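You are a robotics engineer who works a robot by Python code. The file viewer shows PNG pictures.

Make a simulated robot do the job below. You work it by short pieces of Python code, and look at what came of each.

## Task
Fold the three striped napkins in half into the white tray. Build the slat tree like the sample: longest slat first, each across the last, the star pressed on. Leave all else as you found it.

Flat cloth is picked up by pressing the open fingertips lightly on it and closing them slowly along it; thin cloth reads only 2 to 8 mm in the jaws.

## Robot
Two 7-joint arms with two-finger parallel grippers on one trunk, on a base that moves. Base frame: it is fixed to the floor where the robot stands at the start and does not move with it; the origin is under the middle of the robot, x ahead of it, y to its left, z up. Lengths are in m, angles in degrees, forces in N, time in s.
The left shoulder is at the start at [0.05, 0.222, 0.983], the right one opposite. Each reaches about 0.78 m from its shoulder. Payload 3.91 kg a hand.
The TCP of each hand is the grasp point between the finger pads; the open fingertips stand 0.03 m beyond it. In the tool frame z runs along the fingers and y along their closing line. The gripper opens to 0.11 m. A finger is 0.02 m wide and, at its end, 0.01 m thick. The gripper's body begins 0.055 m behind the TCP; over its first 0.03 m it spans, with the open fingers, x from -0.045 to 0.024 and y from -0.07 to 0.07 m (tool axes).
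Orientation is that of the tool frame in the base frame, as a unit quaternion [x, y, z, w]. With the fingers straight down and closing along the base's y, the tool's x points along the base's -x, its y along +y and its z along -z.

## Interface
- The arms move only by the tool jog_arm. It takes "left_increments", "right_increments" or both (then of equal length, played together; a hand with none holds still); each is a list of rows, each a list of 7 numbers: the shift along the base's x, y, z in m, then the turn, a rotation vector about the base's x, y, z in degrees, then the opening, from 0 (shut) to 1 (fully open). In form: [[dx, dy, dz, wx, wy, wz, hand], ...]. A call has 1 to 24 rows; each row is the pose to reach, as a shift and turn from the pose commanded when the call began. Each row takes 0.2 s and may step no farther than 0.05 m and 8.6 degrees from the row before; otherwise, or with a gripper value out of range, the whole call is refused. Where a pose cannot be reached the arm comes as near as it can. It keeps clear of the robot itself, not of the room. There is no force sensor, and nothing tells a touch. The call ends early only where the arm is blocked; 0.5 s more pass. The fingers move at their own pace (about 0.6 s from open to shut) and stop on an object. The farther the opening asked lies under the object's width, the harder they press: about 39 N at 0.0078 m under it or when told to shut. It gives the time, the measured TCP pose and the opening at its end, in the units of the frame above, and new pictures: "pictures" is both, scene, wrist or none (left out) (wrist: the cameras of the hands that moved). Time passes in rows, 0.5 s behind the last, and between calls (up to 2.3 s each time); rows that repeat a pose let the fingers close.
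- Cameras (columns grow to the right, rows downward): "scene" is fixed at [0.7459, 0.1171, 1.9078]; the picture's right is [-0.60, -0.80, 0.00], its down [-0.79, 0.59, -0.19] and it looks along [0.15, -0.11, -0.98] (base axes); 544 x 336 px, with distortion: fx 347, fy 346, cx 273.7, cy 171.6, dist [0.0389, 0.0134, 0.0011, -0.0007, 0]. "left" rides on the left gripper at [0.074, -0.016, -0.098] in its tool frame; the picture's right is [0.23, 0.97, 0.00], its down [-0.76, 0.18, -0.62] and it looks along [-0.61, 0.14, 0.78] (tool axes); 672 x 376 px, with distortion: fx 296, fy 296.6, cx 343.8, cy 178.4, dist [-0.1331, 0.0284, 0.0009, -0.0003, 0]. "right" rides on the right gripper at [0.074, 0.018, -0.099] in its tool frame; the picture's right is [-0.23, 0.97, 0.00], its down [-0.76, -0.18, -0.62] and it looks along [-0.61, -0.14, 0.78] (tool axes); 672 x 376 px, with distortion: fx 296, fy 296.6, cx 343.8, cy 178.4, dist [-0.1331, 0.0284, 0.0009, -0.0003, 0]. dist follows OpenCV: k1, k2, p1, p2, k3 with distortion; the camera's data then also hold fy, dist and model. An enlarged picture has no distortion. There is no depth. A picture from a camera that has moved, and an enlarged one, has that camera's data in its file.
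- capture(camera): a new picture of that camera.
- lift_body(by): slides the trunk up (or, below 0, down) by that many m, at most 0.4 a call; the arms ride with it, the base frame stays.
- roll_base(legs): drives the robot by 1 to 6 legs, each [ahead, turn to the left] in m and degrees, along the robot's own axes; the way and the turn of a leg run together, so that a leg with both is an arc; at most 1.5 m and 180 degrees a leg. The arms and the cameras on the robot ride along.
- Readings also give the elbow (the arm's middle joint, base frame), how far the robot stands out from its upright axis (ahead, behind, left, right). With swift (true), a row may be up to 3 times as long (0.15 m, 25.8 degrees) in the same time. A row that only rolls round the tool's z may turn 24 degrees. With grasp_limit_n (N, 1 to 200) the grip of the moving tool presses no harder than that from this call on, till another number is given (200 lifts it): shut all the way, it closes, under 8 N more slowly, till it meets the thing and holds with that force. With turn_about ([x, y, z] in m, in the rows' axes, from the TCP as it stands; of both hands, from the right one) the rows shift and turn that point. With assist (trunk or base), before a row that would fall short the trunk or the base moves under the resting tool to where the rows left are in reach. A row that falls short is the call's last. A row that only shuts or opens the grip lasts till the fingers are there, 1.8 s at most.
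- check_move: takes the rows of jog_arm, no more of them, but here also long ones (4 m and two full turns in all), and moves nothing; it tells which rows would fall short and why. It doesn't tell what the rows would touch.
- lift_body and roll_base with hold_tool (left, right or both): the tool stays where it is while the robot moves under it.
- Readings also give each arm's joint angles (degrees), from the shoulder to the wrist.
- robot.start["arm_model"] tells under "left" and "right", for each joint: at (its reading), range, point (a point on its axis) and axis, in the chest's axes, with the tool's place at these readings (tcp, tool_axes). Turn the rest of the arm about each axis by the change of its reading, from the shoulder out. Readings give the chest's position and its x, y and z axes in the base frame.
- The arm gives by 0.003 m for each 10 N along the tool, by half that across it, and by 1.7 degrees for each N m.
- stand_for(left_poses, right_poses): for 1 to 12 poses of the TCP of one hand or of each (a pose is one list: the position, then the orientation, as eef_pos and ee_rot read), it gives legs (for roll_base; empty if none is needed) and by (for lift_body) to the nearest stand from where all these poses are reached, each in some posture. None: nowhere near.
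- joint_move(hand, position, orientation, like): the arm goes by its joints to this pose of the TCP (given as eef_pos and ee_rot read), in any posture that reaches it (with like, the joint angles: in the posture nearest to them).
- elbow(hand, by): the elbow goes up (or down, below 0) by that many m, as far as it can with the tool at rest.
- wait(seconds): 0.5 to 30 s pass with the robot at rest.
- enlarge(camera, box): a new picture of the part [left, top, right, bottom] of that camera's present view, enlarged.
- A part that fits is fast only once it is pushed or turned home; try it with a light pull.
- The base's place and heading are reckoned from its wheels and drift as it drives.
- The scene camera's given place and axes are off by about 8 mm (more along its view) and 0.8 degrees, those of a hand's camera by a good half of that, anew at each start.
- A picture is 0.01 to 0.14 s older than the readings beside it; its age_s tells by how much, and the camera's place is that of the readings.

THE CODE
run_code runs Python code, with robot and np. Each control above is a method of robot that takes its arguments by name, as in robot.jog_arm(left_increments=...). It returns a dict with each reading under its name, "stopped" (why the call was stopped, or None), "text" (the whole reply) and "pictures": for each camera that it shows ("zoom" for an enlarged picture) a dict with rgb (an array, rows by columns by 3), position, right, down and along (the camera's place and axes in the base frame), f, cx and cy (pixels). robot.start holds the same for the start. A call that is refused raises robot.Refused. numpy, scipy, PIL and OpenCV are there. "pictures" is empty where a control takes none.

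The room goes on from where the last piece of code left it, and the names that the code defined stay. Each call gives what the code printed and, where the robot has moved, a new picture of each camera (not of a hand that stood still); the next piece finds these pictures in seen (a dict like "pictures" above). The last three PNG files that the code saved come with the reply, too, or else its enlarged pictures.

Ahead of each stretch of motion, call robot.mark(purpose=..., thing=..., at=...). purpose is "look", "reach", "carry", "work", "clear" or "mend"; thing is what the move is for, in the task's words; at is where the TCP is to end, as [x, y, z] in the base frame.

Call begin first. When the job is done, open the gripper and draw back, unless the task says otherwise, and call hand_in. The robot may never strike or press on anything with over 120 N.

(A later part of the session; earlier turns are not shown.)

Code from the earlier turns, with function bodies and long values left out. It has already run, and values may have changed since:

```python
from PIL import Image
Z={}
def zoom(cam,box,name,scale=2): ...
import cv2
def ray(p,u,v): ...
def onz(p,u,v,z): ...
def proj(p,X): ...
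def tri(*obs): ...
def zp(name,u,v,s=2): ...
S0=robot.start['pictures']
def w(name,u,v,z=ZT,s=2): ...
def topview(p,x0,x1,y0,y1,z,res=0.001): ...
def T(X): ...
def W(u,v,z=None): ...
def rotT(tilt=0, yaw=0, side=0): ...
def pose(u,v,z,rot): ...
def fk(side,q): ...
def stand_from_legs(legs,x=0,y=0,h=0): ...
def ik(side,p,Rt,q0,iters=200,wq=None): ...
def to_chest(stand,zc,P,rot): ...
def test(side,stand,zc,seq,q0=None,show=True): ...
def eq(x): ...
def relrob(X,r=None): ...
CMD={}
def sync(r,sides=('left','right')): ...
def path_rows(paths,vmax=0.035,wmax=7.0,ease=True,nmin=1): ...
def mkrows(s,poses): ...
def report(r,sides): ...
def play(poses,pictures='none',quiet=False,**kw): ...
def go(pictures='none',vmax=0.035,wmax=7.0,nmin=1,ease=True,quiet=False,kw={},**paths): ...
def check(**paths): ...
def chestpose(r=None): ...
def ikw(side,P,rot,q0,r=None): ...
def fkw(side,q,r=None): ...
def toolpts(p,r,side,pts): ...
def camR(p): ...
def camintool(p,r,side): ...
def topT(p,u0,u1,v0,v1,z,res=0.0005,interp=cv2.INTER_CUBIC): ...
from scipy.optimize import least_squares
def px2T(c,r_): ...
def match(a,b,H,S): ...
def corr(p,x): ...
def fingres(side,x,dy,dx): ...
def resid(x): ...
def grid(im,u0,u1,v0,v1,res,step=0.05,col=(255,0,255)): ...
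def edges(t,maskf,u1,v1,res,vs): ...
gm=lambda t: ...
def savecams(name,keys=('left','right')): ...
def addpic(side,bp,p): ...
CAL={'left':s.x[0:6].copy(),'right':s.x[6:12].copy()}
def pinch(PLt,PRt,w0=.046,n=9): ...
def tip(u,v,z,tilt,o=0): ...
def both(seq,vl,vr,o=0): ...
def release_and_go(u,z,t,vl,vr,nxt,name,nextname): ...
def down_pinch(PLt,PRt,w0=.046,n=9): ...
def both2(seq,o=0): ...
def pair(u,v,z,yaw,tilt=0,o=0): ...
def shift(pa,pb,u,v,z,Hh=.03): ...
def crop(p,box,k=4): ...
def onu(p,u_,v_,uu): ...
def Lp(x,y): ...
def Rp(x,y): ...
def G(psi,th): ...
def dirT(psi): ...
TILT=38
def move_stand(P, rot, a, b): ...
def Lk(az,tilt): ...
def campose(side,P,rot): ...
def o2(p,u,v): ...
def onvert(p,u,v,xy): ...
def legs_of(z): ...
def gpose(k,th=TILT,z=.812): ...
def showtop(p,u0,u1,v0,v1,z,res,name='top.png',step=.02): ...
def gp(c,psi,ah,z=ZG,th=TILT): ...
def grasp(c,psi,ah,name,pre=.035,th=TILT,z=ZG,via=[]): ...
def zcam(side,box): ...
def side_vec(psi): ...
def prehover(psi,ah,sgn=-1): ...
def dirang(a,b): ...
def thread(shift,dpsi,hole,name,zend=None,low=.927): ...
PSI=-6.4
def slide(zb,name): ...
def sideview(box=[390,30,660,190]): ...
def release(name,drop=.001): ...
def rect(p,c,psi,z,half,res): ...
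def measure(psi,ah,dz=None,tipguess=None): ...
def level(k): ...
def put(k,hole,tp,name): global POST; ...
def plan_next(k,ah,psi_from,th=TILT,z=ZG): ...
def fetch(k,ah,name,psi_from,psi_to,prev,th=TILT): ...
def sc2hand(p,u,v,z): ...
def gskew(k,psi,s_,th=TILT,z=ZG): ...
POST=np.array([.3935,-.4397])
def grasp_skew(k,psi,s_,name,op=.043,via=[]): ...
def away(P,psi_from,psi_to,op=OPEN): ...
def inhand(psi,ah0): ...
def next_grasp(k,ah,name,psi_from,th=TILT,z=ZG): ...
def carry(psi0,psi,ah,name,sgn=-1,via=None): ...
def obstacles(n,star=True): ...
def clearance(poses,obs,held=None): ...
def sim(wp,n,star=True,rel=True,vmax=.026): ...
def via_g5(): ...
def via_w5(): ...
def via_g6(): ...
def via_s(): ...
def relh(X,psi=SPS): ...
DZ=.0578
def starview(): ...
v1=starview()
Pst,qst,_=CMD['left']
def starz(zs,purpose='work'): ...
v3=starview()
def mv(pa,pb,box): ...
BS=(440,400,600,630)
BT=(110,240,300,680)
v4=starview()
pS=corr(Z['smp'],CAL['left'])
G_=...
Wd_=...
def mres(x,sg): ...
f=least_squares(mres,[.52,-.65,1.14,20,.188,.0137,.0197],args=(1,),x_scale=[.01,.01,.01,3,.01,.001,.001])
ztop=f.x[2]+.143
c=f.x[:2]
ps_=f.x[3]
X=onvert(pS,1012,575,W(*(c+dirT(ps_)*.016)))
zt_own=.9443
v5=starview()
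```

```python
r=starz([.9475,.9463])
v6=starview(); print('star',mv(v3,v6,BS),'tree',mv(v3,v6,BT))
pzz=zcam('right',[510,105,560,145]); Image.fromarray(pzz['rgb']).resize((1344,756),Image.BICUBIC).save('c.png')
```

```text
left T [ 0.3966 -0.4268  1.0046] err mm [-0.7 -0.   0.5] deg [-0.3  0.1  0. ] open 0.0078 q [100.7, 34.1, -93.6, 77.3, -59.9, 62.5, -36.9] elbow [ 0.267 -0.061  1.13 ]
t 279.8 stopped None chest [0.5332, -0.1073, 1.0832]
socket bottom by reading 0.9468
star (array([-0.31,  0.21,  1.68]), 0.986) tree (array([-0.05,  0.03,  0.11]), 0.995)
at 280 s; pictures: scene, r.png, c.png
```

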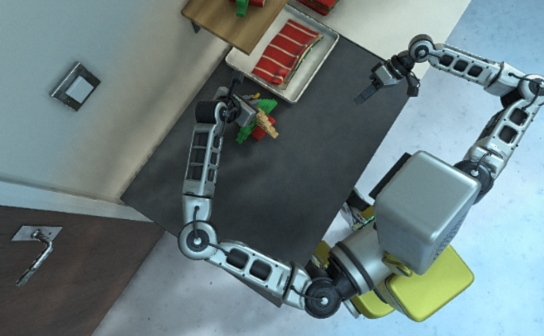

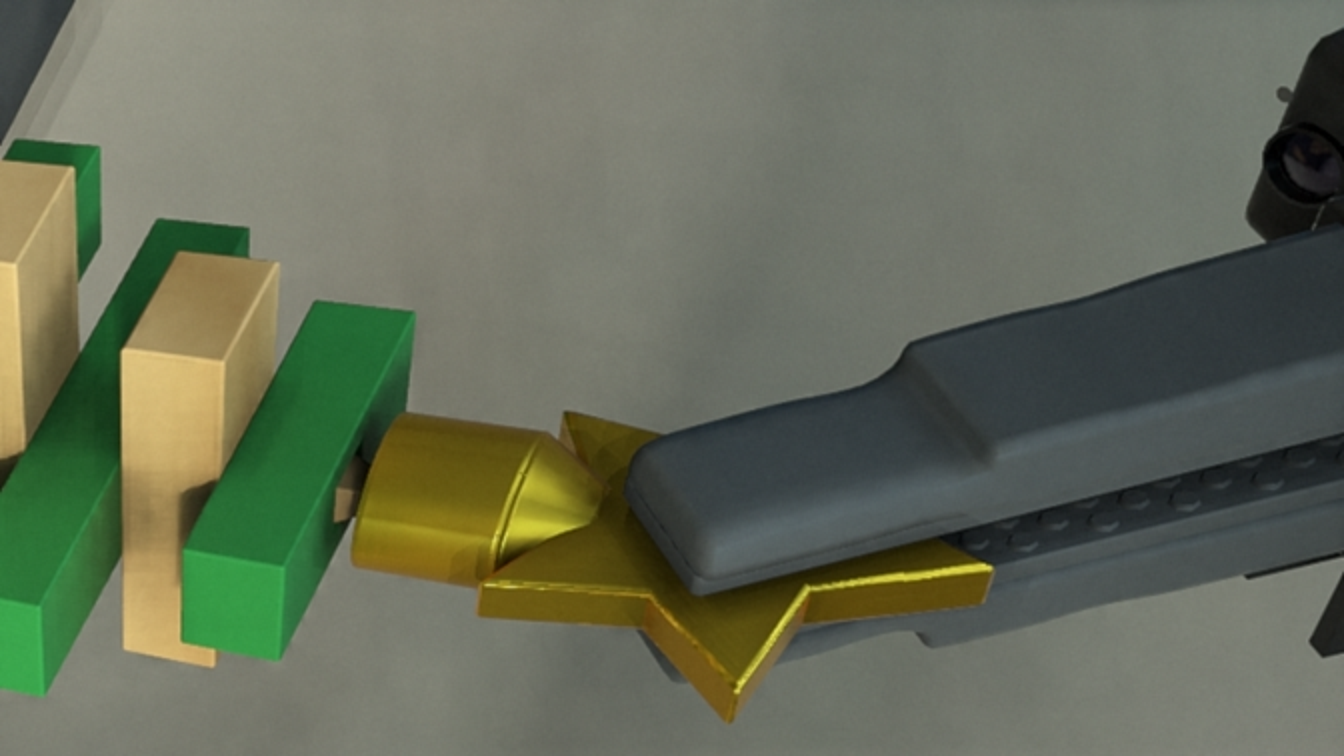

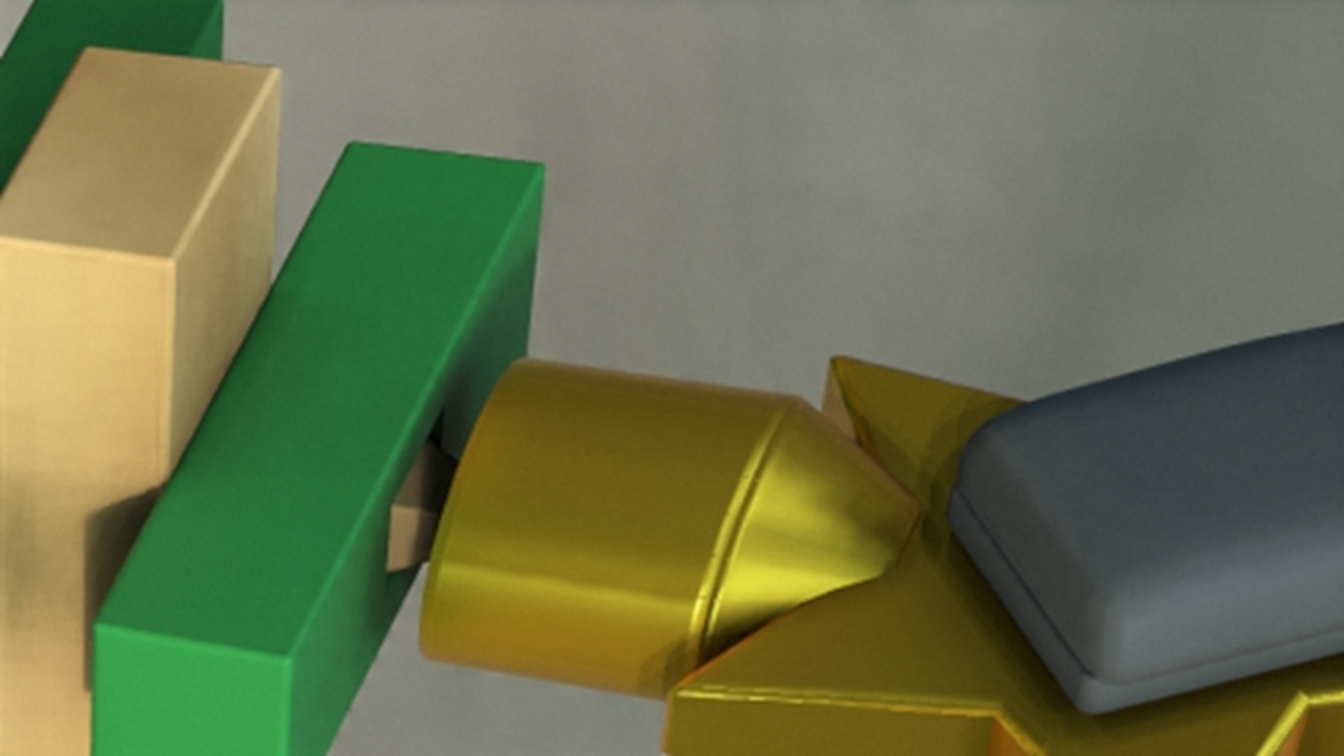

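```python
r=starz([.9448])
v7=starview(); print('star',mv(v3,v7,BS),'tree',mv(v3,v7,BT))
r=starz([.9433])
v8=starview(); print('star',mv(v3,v8,BS),'tree',mv(v3,v8,BT))
```

```text
left T [ 0.3967 -0.4271  1.0036] err mm [-0.5 -0.2  1. ] deg [-0.3  0.  -0. ] open 0.0078 q [100.5, 34.1, -93.6, 77.3, -60.0, 62.2, -36.9] elbow [ 0.267 -0.061  1.129]
t 280.2 stopped None chest [0.5333, -0.1074, 1.0832]
socket bottom by reading 0.9458
star (array([ 0.12, -0.08,  0.24]), 0.99) tree (array([ 0.26, -0.17, -0.07]), 0.995)
left T [ 0.3967 -0.4271  1.0036] err mm [-0.5 -0.2  2.5] deg [-0.4 -0.1  0.1] open 0.0078 q [100.5, 34.1, -93.6, 77.3, -60.0, 62.2, -37.0] elbow [ 0.267 -0.061  1.129]
t 280.7 stopped None chest [0.5329, -0.1073, 1.0832]
socket bottom by reading 0.9458
star (array([ 0.12, -0.08, -0.01]), 0.989) tree (array([ 0.08, -0.05,  0.02]), 0.997)
at 281 s; pictures: scene, r.png
```

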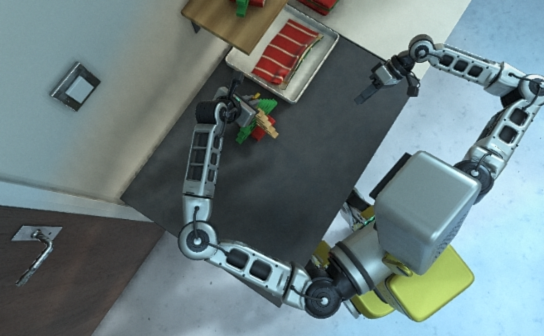

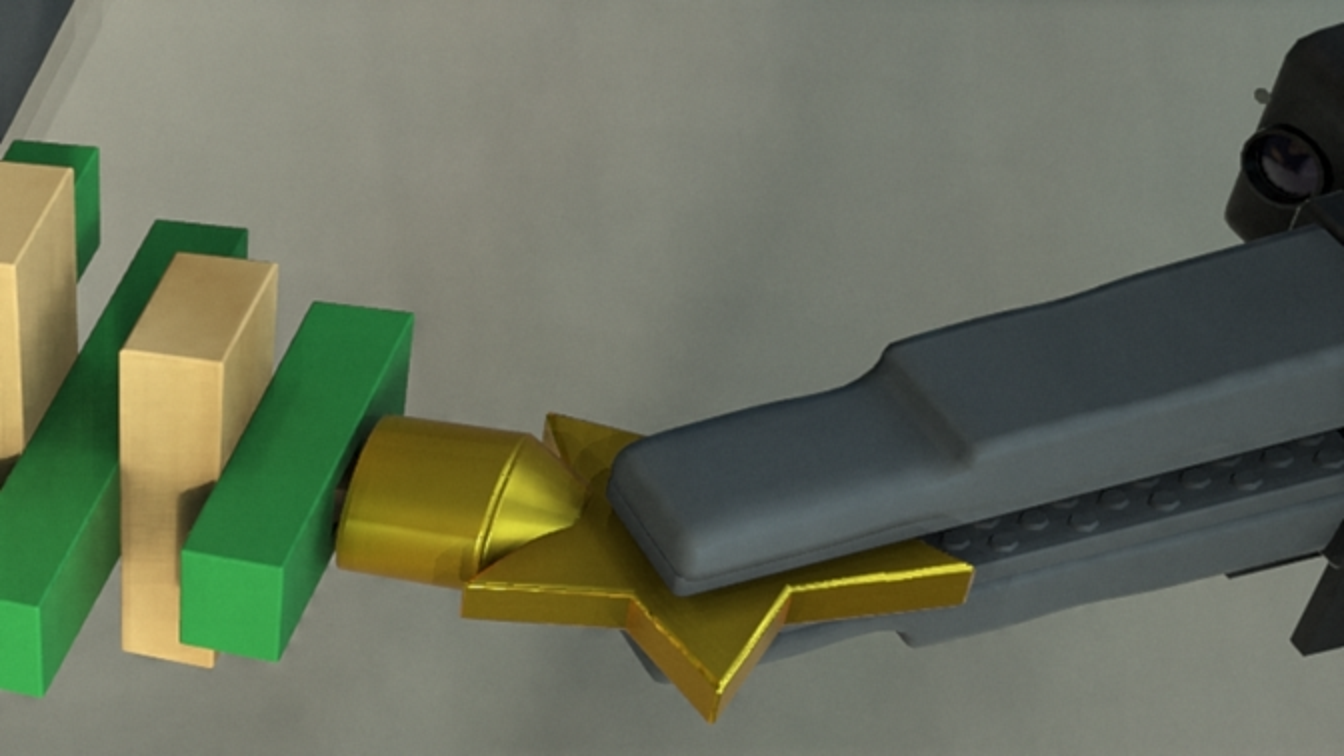

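```python
k=8; x0,y0=415,255
im=cv2.resize(Z['smp']['rgb'][y0:y0+80,x0:x0+110],None,fx=k,fy=k,interpolation=cv2.INTER_CUBIC)
def ring(p,c,z,rad,im,col,x0,y0,k,step=3):
    for a in np.radians(np.arange(0,360,step)):
        qq=(proj(p,W(c[0]+rad*np.cos(a),c[1]+rad*np.sin(a),z))-[x0,y0]+.5)*k-.5; cv2.circle(im,(int(round(qq[0])),int(round(qq[1]))),1,col,-1)
for g_,col in((0,(255,0,255)),(.0023,(0,0,255))):
    ring(pS,c,ztop+g_,.0105,im,col,x0,y0,k); ring(pS,c,ztop+g_+.0169,.0105,im,col,x0,y0,k)
for b in(-1,1):
    for a in np.linspace(-.025,.0246,40):
        qq=(proj(pS,W(*(c+dirT(ps_)*a+side_vec(ps_)*b*.00975),ztop))-[x0,y0]+.5)*k-.5; cv2.circle(im,(int(qq[0]),int(qq[1])),1,(255,255,255),-1)
Image.fromarray(im).save('c.png')
pzz=zcam('right',[510,105,560,145]); im=cv2.resize(pzz['rgb'],None,fx=2,fy=2,interpolation=cv2.INTER_CUBIC)
for g_,col in((0,(255,0,255)),(.0023,(0,0,255))):
    ring(pzz,POST+[-.0005,.0003],zt_own+g_,.0105,im,col,0,0,2); ring(pzz,POST+[-.0005,.0003],zt_own+g_+.0169,.0105,im,col,0,0,2)
for b in(-1,1):
    for a in np.linspace(-.025,.025,40):
        qq=(proj(pzz,W(*(POST+dirT(PSI)*a+side_vec(PSI)*b*.00975),zt_own))+.5)*2-.5; cv2.circle(im,(int(qq[0]),int(qq[1])),1,(255,255,255),-1)
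Image.fromarray(im).save('r.png')
```

```text
at 281 s; pictures: c.png, r.png
```

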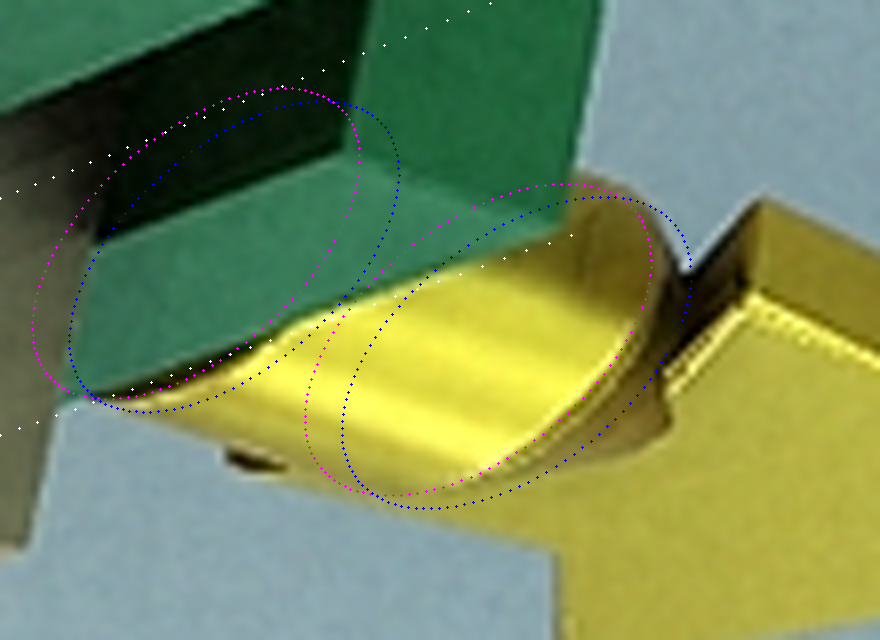

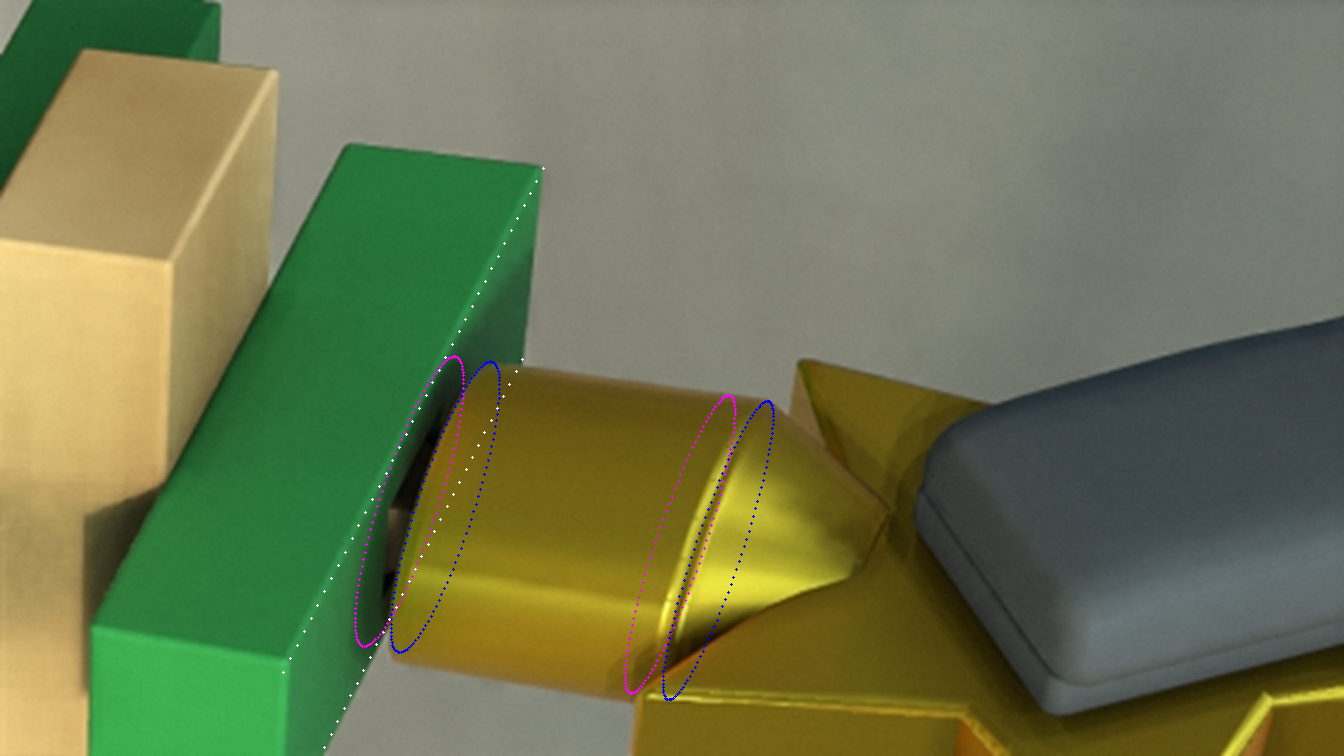

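```python
r=starz([.9415,.9405,.9405,.9405,.943,.9453])
v9=starview(); print('star',mv(v3,v9,BS),'tree',mv(v3,v9,BT))
robot.mark(purpose='work',thing='star',at=[Pst[0],Pst[1],.949+DZ])
r=play(dict(left=[(np.r_[Pst[:2],z+DZ],qst,0) for z in(.9453,.9453,.9460,.9470,.9480,.9490)]),grasp_limit_n=1)
v10=starview(); print('star',mv(v3,v10,BS),'tree',mv(v3,v10,BT),'finger',mv(v3,v10,(640,400,900,520)))
```

```text
left T [ 0.3967 -0.4271  1.0036] err mm [-0.5 -0.2  0.5] deg [-0.3  0.  -0. ] open 0.0078 q [100.5, 34.1, -93.5, 77.3, -60.0, 62.3, -36.9] elbow [ 0.267 -0.061  1.129]
t 282.1 stopped None chest [0.5331, -0.1073, 1.083]
socket bottom by reading 0.9458
star (array([ 0.14, -0.09, -0.11]), 0.992) tree (array([ 0.05, -0.04, -0.08]), 0.997)
left T [ 0.3967 -0.4272  1.0036] err mm [-0.4 -0.3 -3.2] deg [-0.3  0.1 -0. ] open 0.0078 q [100.6, 34.0, -93.5, 77.3, -60.1, 62.4, -36.8] elbow [ 0.267 -0.061  1.129]
t 283.5 stopped None chest [0.5336, -0.1072, 1.083]
star (array([ 0.12, -0.08, -0.06]), 0.99) tree (array([ 0.09, -0.06, -0.05]), 0.994) finger (array([ 0.15, -0.12,  0.21]), 0.992)
at 284 s; pictures: scene, r.png
```

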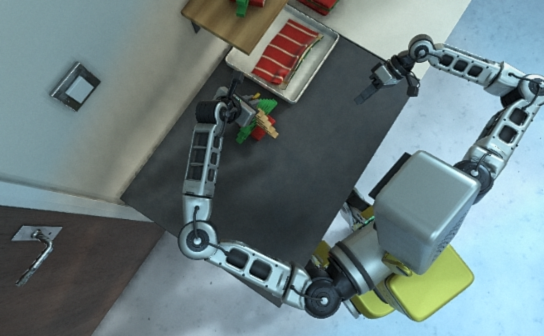

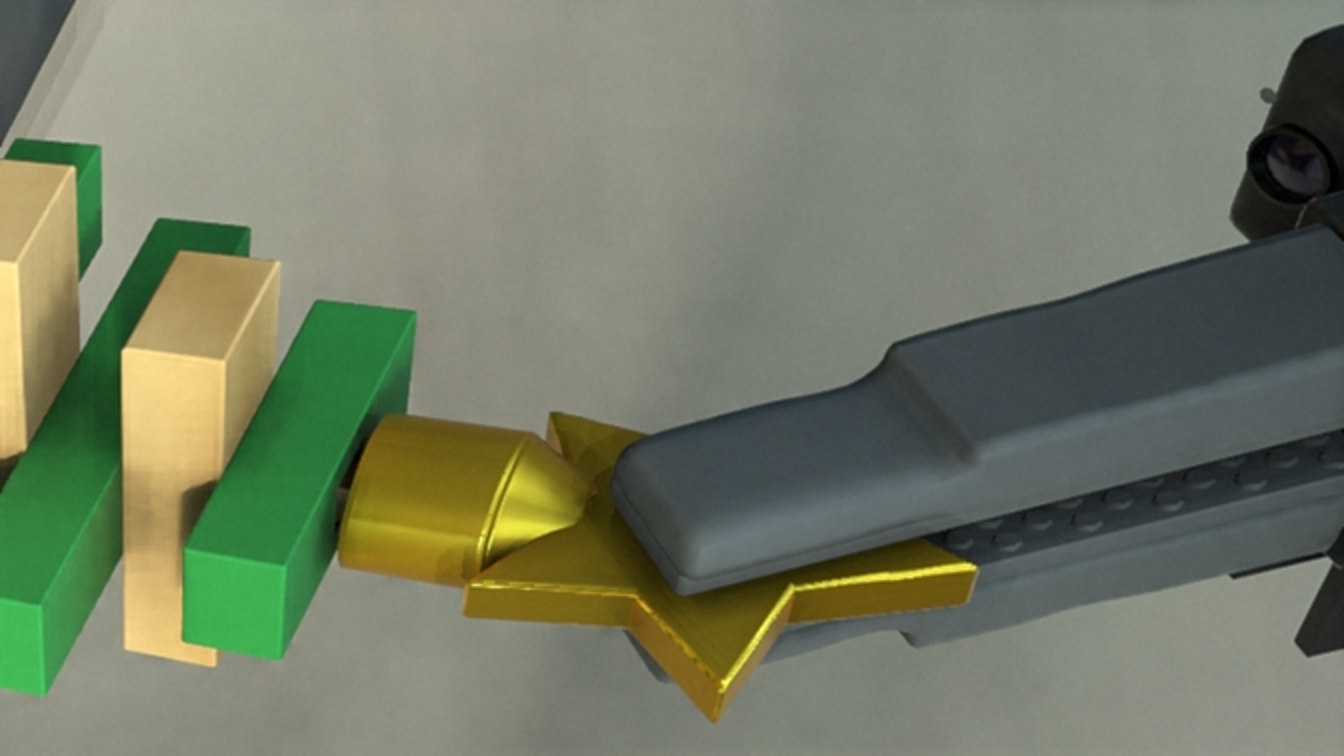

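```python
robot.mark(purpose='clear',thing='star',at=list(W(.25,-.20,1.02)))
P=np.r_[Pst[:2],.9456+DZ]; zt_=qst.apply([0,0,1.])
rows=[(np.r_[Pst[:2],.947+DZ],qst,0),(P,qst,0),(P,qst,0),(P,qst,.018),(P,qst,.034),(P-zt_*.008,qst,.04),(P-zt_*.025,qst,.045),(P-zt_*.05,qst,.05)]
r=play(dict(left=rows),quiet=True,grasp_limit_n=200)
wp=[(W(.37,-.32,1.05),G(0,TILT),.07),(W(.24,-.18,1.0),G(15,TILT),.11)]
print(clearance(path_rows(dict(left=wp))['left'],np.vstack([obstacles(11,False),[W(*(POST+dirT(PSI)*a),z) for a,z in((0,1.013),(.026,.994),(-.026,.994))]])))
c=check(left=wp)
if 'every row' in c['text']: r=go(left=wp)
v11=starview(); print('star',mv(v3,v11,(400,420,590,630)),'tree',mv(v3,v11,BT))
sv=sideview([390,40,610,180])
zoom('scene',[200,0,350,160],'fin')
```

```text
[ 38  55  76  99 124 150 177 205 222 230]
every row is in reach
left T [ 0.2393 -0.1799  1.    ] err mm [-0.6 -0.1  0. ] deg [-0.1 -0.2 -0.2] open 0.1098 q [109.0, 97.5, -91.1, 138.4, -70.2, 66.1, -12.7] elbow [0.066 0.174 1.078]
t 288.1 stopped None chest [0.5332, -0.1072, 1.0844]
star (array([ 0.42, -0.29,  1.14]), 0.882) tree (array([ 0.16, -0.11, -0.06]), 0.994)
fin 2.09 times; it has an f, cx and cy of its own (333, 544, 3) {'position': array([0.7459, 0.1171, 1.9078]), 'right': array([-0.5966, -0.8025,  0.    ]), 'down': array([-0.7881,  0.5859, -0.189 ]), 'along': array([ 0.1516, -0.1127, -0.982 ]), 'f': 726.5, 'cx': 269.1, 'cy': 357.1, 'age_s': 0.093}
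at 288 s; pictures: scene, left, r.png, fin.png
```

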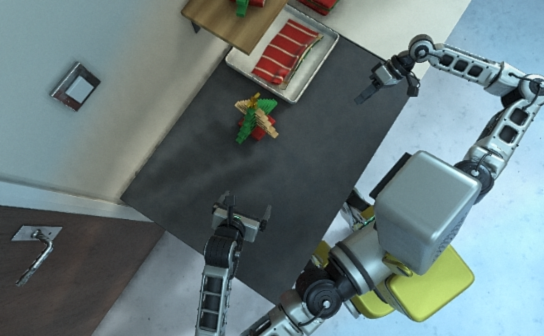

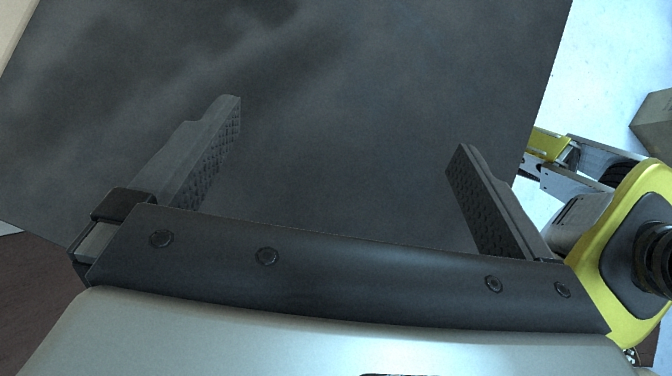

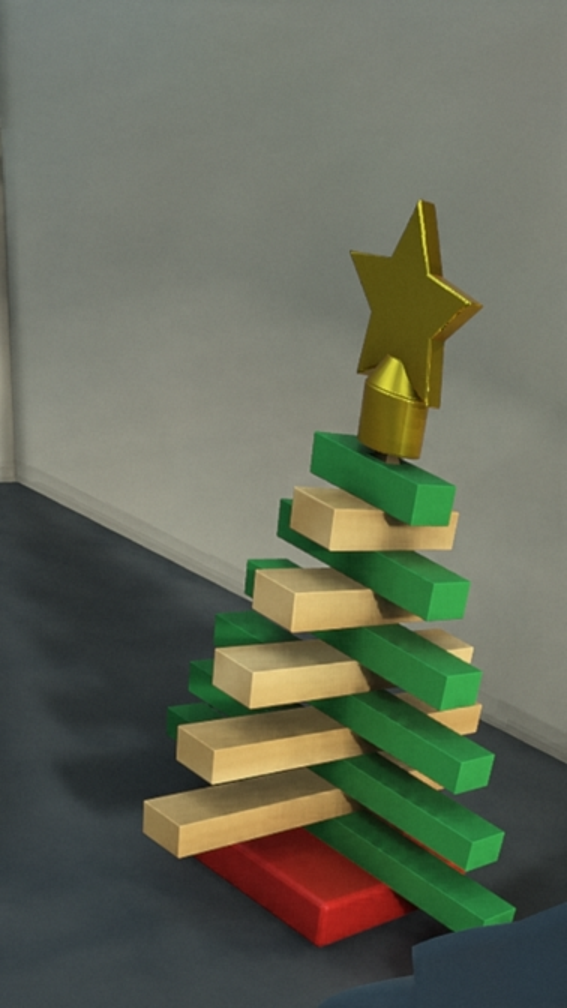

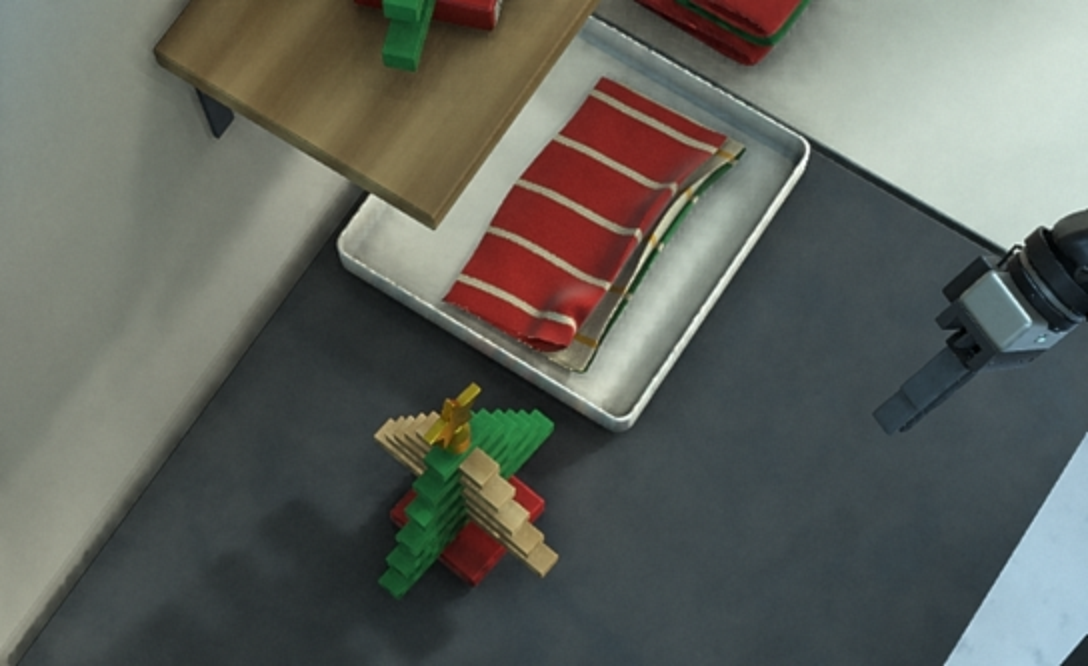

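```python
pz2=zcam('right',[510,105,560,145]); im=cv2.resize(pz2['rgb'],None,fx=2,fy=2,interpolation=cv2.INTER_CUBIC)
for g_,col in((0,(255,0,255)),(.0023,(0,0,255))):
    ring(pz2,POST+[-.0005,.0003],zt_own+g_,.0105,im,col,0,0,2); ring(pz2,POST+[-.0005,.0003],zt_own+g_+.0169,.0105,im,col,0,0,2)
Image.fromarray(im).save('c.png')
v11=starview()
zoom('scene',[236,85,276,120],'fin2')
```

```text
fin2 9.51 times; it has an f, cx and cy of its own (333, 544, 3) {'position': array([0.7459, 0.1171, 1.9078]), 'right': array([-0.5966, -0.8025,  0.    ]), 'down': array([-0.7881,  0.5859, -0.189 ]), 'along': array([ 0.1516, -0.1127, -0.982 ]), 'f': 3300.0, 'cx': 439.9, 'cy': 824.1, 'age_s': 0.093}
at 288 s; pictures: c.png, r.png, fin2.png
```

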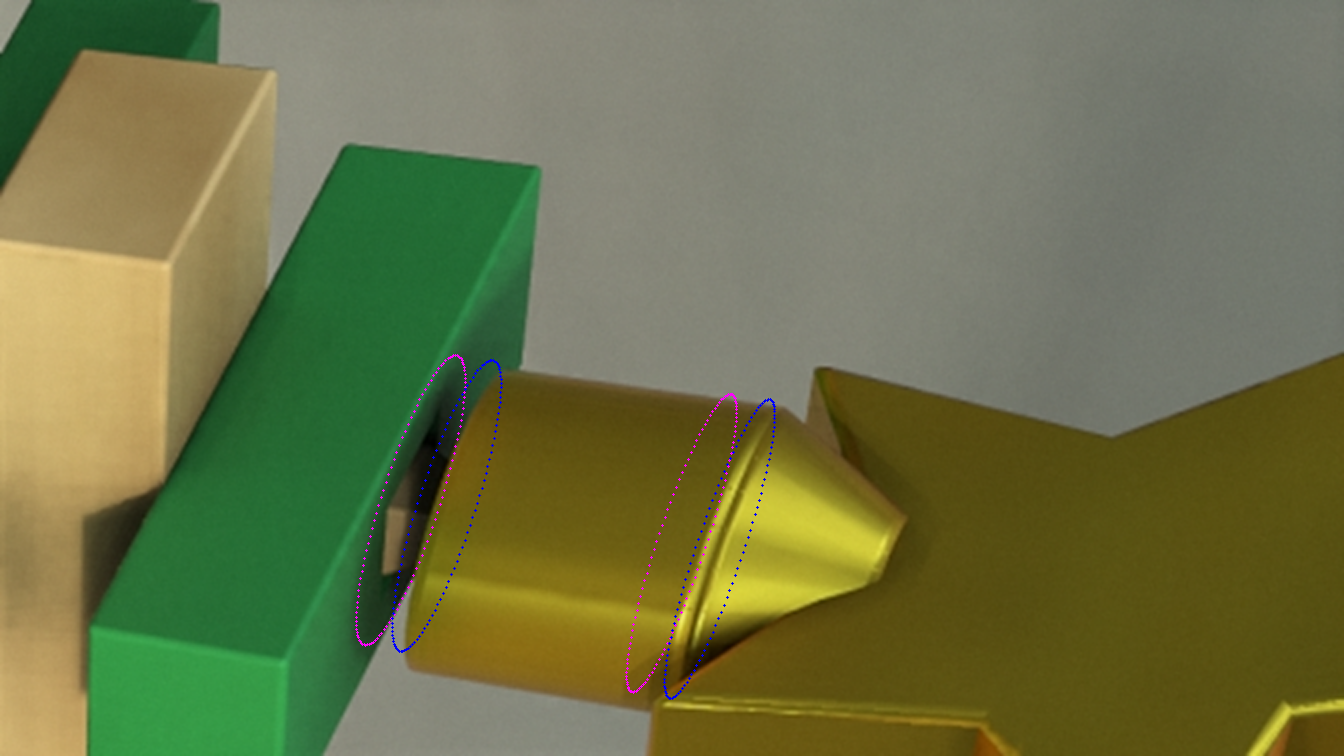

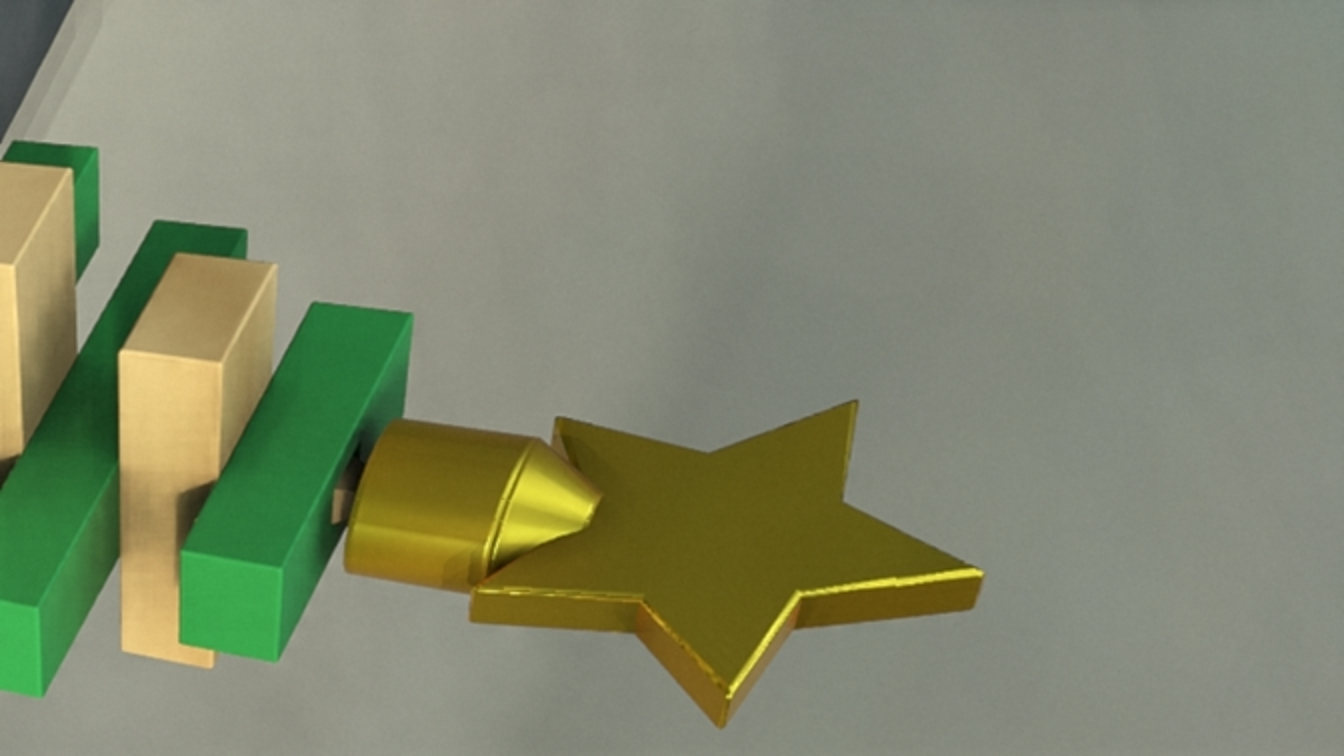

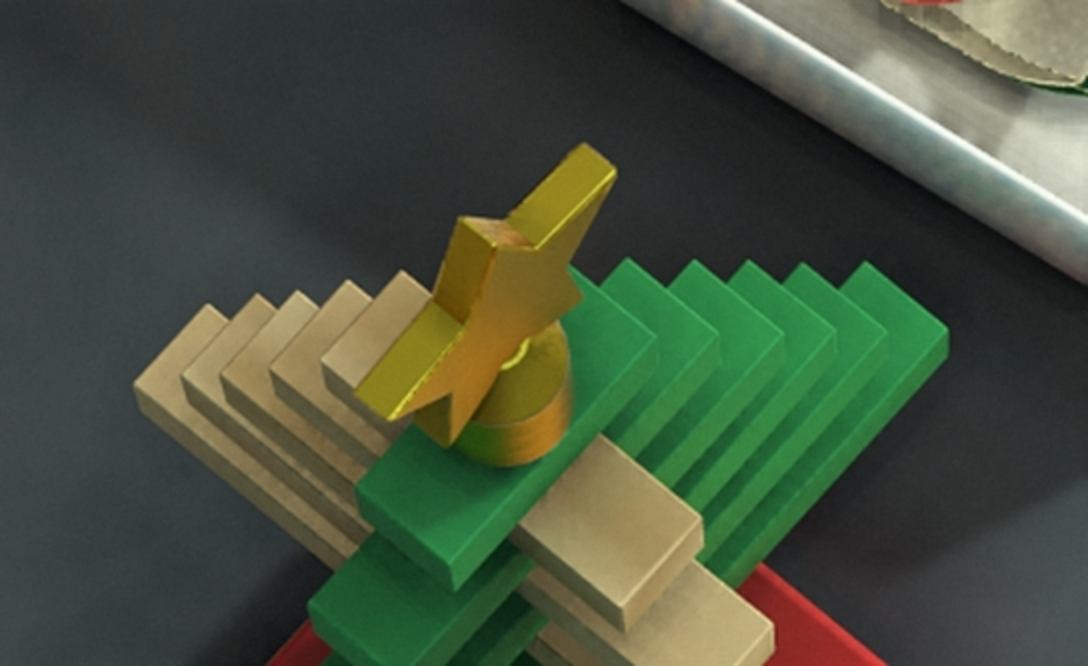

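```python
Pg=np.r_[Pst[:2],.9469+DZ]
wp=[(W(.37,-.32,1.05),G(0,TILT),.045),(Pg-zt_*.045,qst,.034),(Pg,qst,.034)]
rows=path_rows(dict(left=wp),vmax=.03)
print(clearance(rows['left'],np.vstack([obstacles(11,False),[W(*(POST+dirT(PSI)*a),z) for a,z in((0,1.014),(.026,.995),(-.026,.995))]])))
c=check(left=wp)
if 'every row' in c['text']:
    robot.mark(purpose='mend',thing='star',at=list(Pg))
    rows['left']+=[(Pg,qst,.034),(Pg,qst,.020),(Pg,qst,.011),(Pg,qst,0)]
    r=play(rows)
    v12=starview(); print('star',mv(v3,v12,BS),'tree',mv(v3,v12,BT),'finger',mv(v3,v12,(640,400,900,520)))
```

```text
[220 199 172 147 122  98  75  52  33  19  15  17]
every row is in reach
left T [ 0.3971 -0.4272  1.005 ] err mm [-0.1 -0.2  0.3] deg [-0.2  0.  -0.1] open 0.0074 q [101.6, 33.9, -95.2, 77.1, -58.7, 61.8, -37.5] elbow [ 0.266 -0.061  1.134]
t 292.3 stopped None chest [0.5333, -0.1072, 1.0835]
star (array([ 0.5 , -0.34,  1.13]), 0.99) tree (array([ 0.04, -0.03, -0.04]), 0.995) finger (array([ 0.52, -0.33,  1.47]), 0.993)
at 292 s; pictures: scene, left, r.png
```

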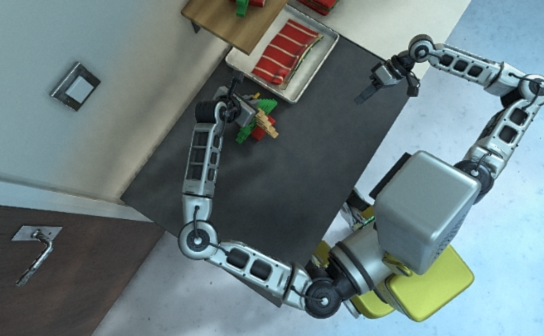

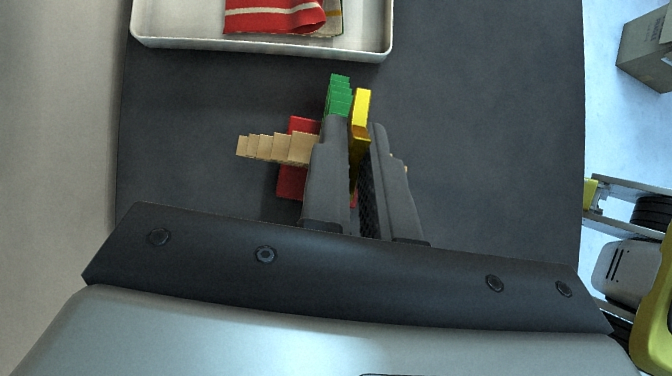

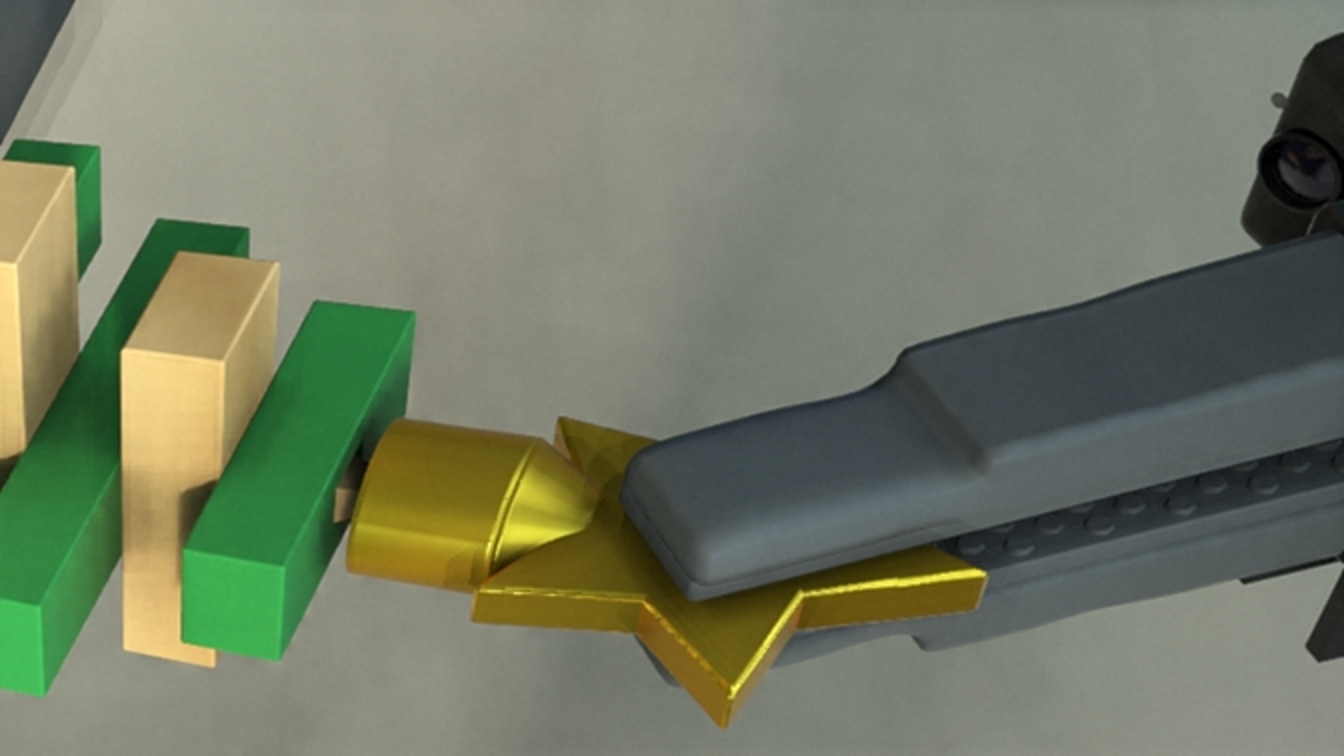

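```python
robot.mark(purpose='mend',thing='star',at=[Pst[0],Pst[1],.9458+DZ])
r=starz([.949,.954,.961,.966,.966,.961,.955,.951,.9485,.9465,.9445,.9425,.9408,.9408,.9408,.943,.9455],'mend')
v13=starview(); print('star',mv(v3,v13,BS),'tree',mv(v3,v13,BT))
```

```text
left T [ 0.3967 -0.4269  1.0038] err mm [-0.5 -0.   0.5] deg [-0.3 -0.   0. ] open 0.0076 q [101.2, 34.1, -94.7, 77.3, -59.2, 61.8, -37.4] elbow [ 0.266 -0.06   1.132]
t 295.9 stopped None chest [0.5331, -0.1073, 1.0834]
socket bottom by reading 0.946
star (array([ 0.18, -0.12, -0.04]), 0.991) tree (array([ 0.12, -0.08, -0.02]), 0.997)
at 296 s; pictures: scene, r.png
```

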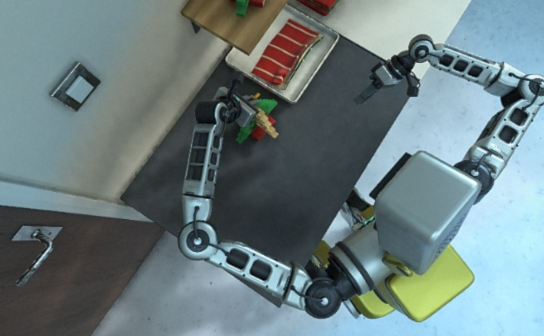

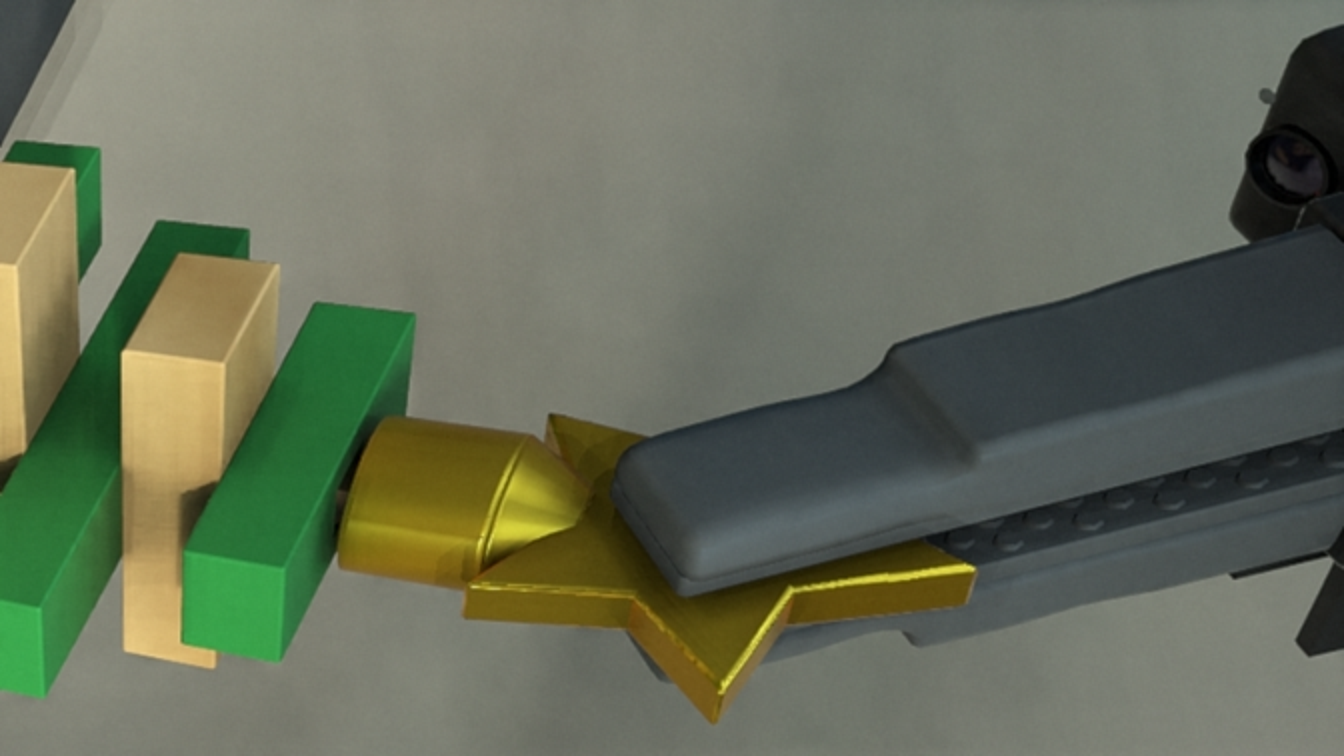

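```python
r=starz([.9464,.9470]); v14=starview()
e=r['left_eef_pos'][2]-DZ
robot.mark(purpose='clear',thing='star',at=[Pst[0],Pst[1],.9457+DZ])
P=np.r_[Pst[:2],.9457+DZ]
r=play(dict(left=[(P,qst,0),(P,qst,.018),(P,qst,.034)]))
v15=starview()
BS2=(400,425,560,590)
print('pull: star',mv(v3,v14,BS),'tree',mv(v3,v14,BT)); print('open: star',mv(v3,v15,BS2),'tree',mv(v3,v15,BT))
```

```text
left T [ 0.3967 -0.4269  1.0038] err mm [-0.5 -0.  -1. ] deg [-0.3 -0.   0. ] open 0.0076 q [101.2, 34.0, -94.7, 77.3, -59.2, 61.9, -37.3] elbow [ 0.266 -0.06   1.132]
t 296.7 stopped None chest [0.5334, -0.1072, 1.0835]
socket bottom by reading 0.946
left T [ 0.3968 -0.427   1.003 ] err mm [-0.4 -0.1 -0.5] deg [-0.3 -0.   0. ] open 0.0336 q [101.1, 34.1, -94.7, 77.4, -59.3, 61.7, -37.3] elbow [ 0.266 -0.06   1.132]
t 297.9 stopped None chest [0.5333, -0.1072, 1.0835]
pull: star (array([ 0.1 , -0.07,  0.03]), 0.988) tree (array([-0.  , -0.  ,  0.04]), 0.996)
open: star (array([ 0.12, -0.08, -0.12]), 0.908) tree (array([ 0.02, -0.01, -0.04]), 0.995)
at 298 s; pictures: scene, left, r.png
```

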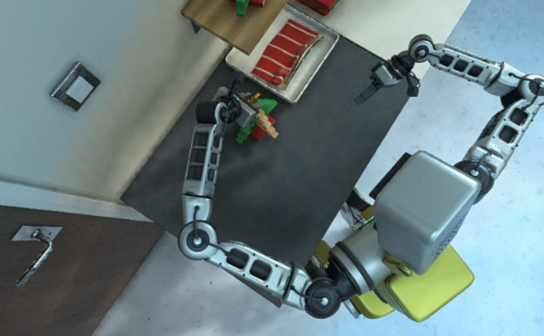

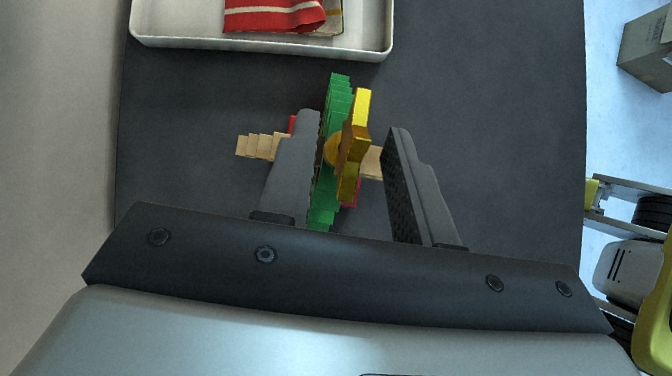

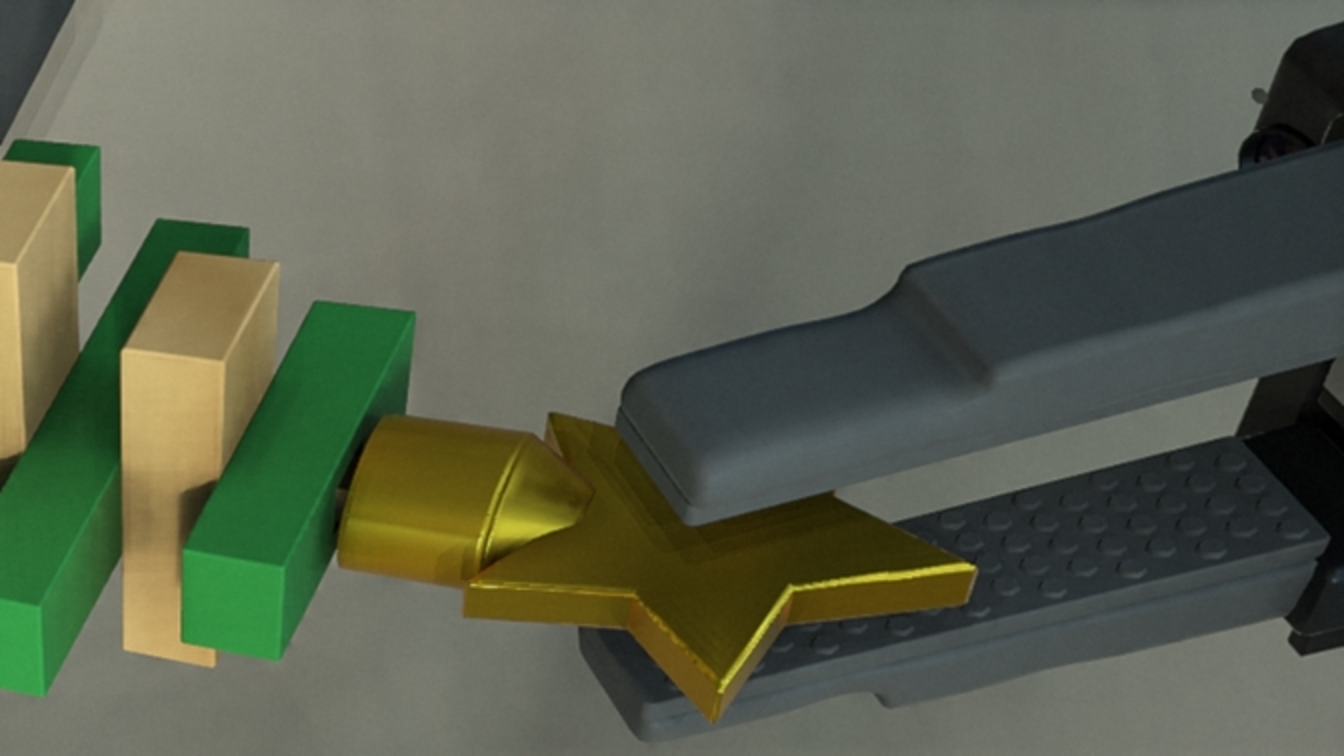

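```python
robot.mark(purpose='clear',thing='star',at=list(W(.27,-.22,1.02)))
P=CMD['left'][0]; Pr,qr,_=CMD['right']
wl=[(P-zt_*.05,qst,.05),(W(.37,-.32,1.05),G(0,TILT),.07),(W(.27,-.22,1.02),G(10,TILT),.11)]
wr=[(Pr,qr,.04),(Pr,qr,.07),(Pr,qr,.11)]
rows=path_rows(dict(left=wl,right=wr),vmax=.03)
print(clearance(rows['left'],np.vstack([obstacles(11,False),[W(*(POST+dirT(PSI)*a),z) for a,z in((0,1.013),(.026,.994),(-.026,.994))]])))
r=play(rows)
v16=starview(); print('star',mv(v15,v16,(400,425,560,590)),'tree',mv(v15,v16,BT))
zoom('scene',[200,0,350,160],'fin')
d=np.abs(cv2.GaussianBlur(robot.capture(camera='scene')['pictures']['scene']['rgb'],(0,0),1).astype(int)-cv2.GaussianBlur(S0['scene']['rgb'],(0,0),1).astype(int)).sum(-1)
Image.fromarray(np.clip(d*2,0,255).astype('u1')).resize((1088,672)).save('d.png')
```

```text
[ 17  28  41  55  74  94 115 136 159 178 188]
left T [ 0.2698 -0.22    1.0197] err mm [-0.2 -0.  -0.3] deg [ 0.  0. -0.] open 0.1096 q [113.0, 84.0, -94.6, 129.5, -68.1, 65.4, -13.1] elbow [0.126 0.147 1.103]
right T [ 0.1399 -0.6559  0.9403] err mm [ 0.1 -0.4  0.1] deg [ 0.1 -0.   0.1] open 0.11 q [70.9, 75.7, -71.3, 108.4, -51.8, 67.0, -154.9] elbow [-0.2   -0.823  1.06 ]
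t 300.5 stopped None chest [0.5332, -0.1073, 1.0842]
star (array([-0.16,  0.11,  0.06]), 0.62) tree (array([-11.84,   7.39,   5.93]), 0.215)
fin 2.09 times; it has an f, cx and cy of its own (333, 544, 3) {'position': array([0.7459, 0.1171, 1.9078]), 'right': array([-0.5966, -0.8025,  0.    ]), 'down': array([-0.7881,  0.5859, -0.189 ]), 'along': array([ 0.1516, -0.1127, -0.982 ]), 'f': 726.5, 'cx': 269.1, 'cy': 357.1, 'age_s': 0.111}
at 300 s; pictures: scene, right, left, r.png, fin.png, d.png
```

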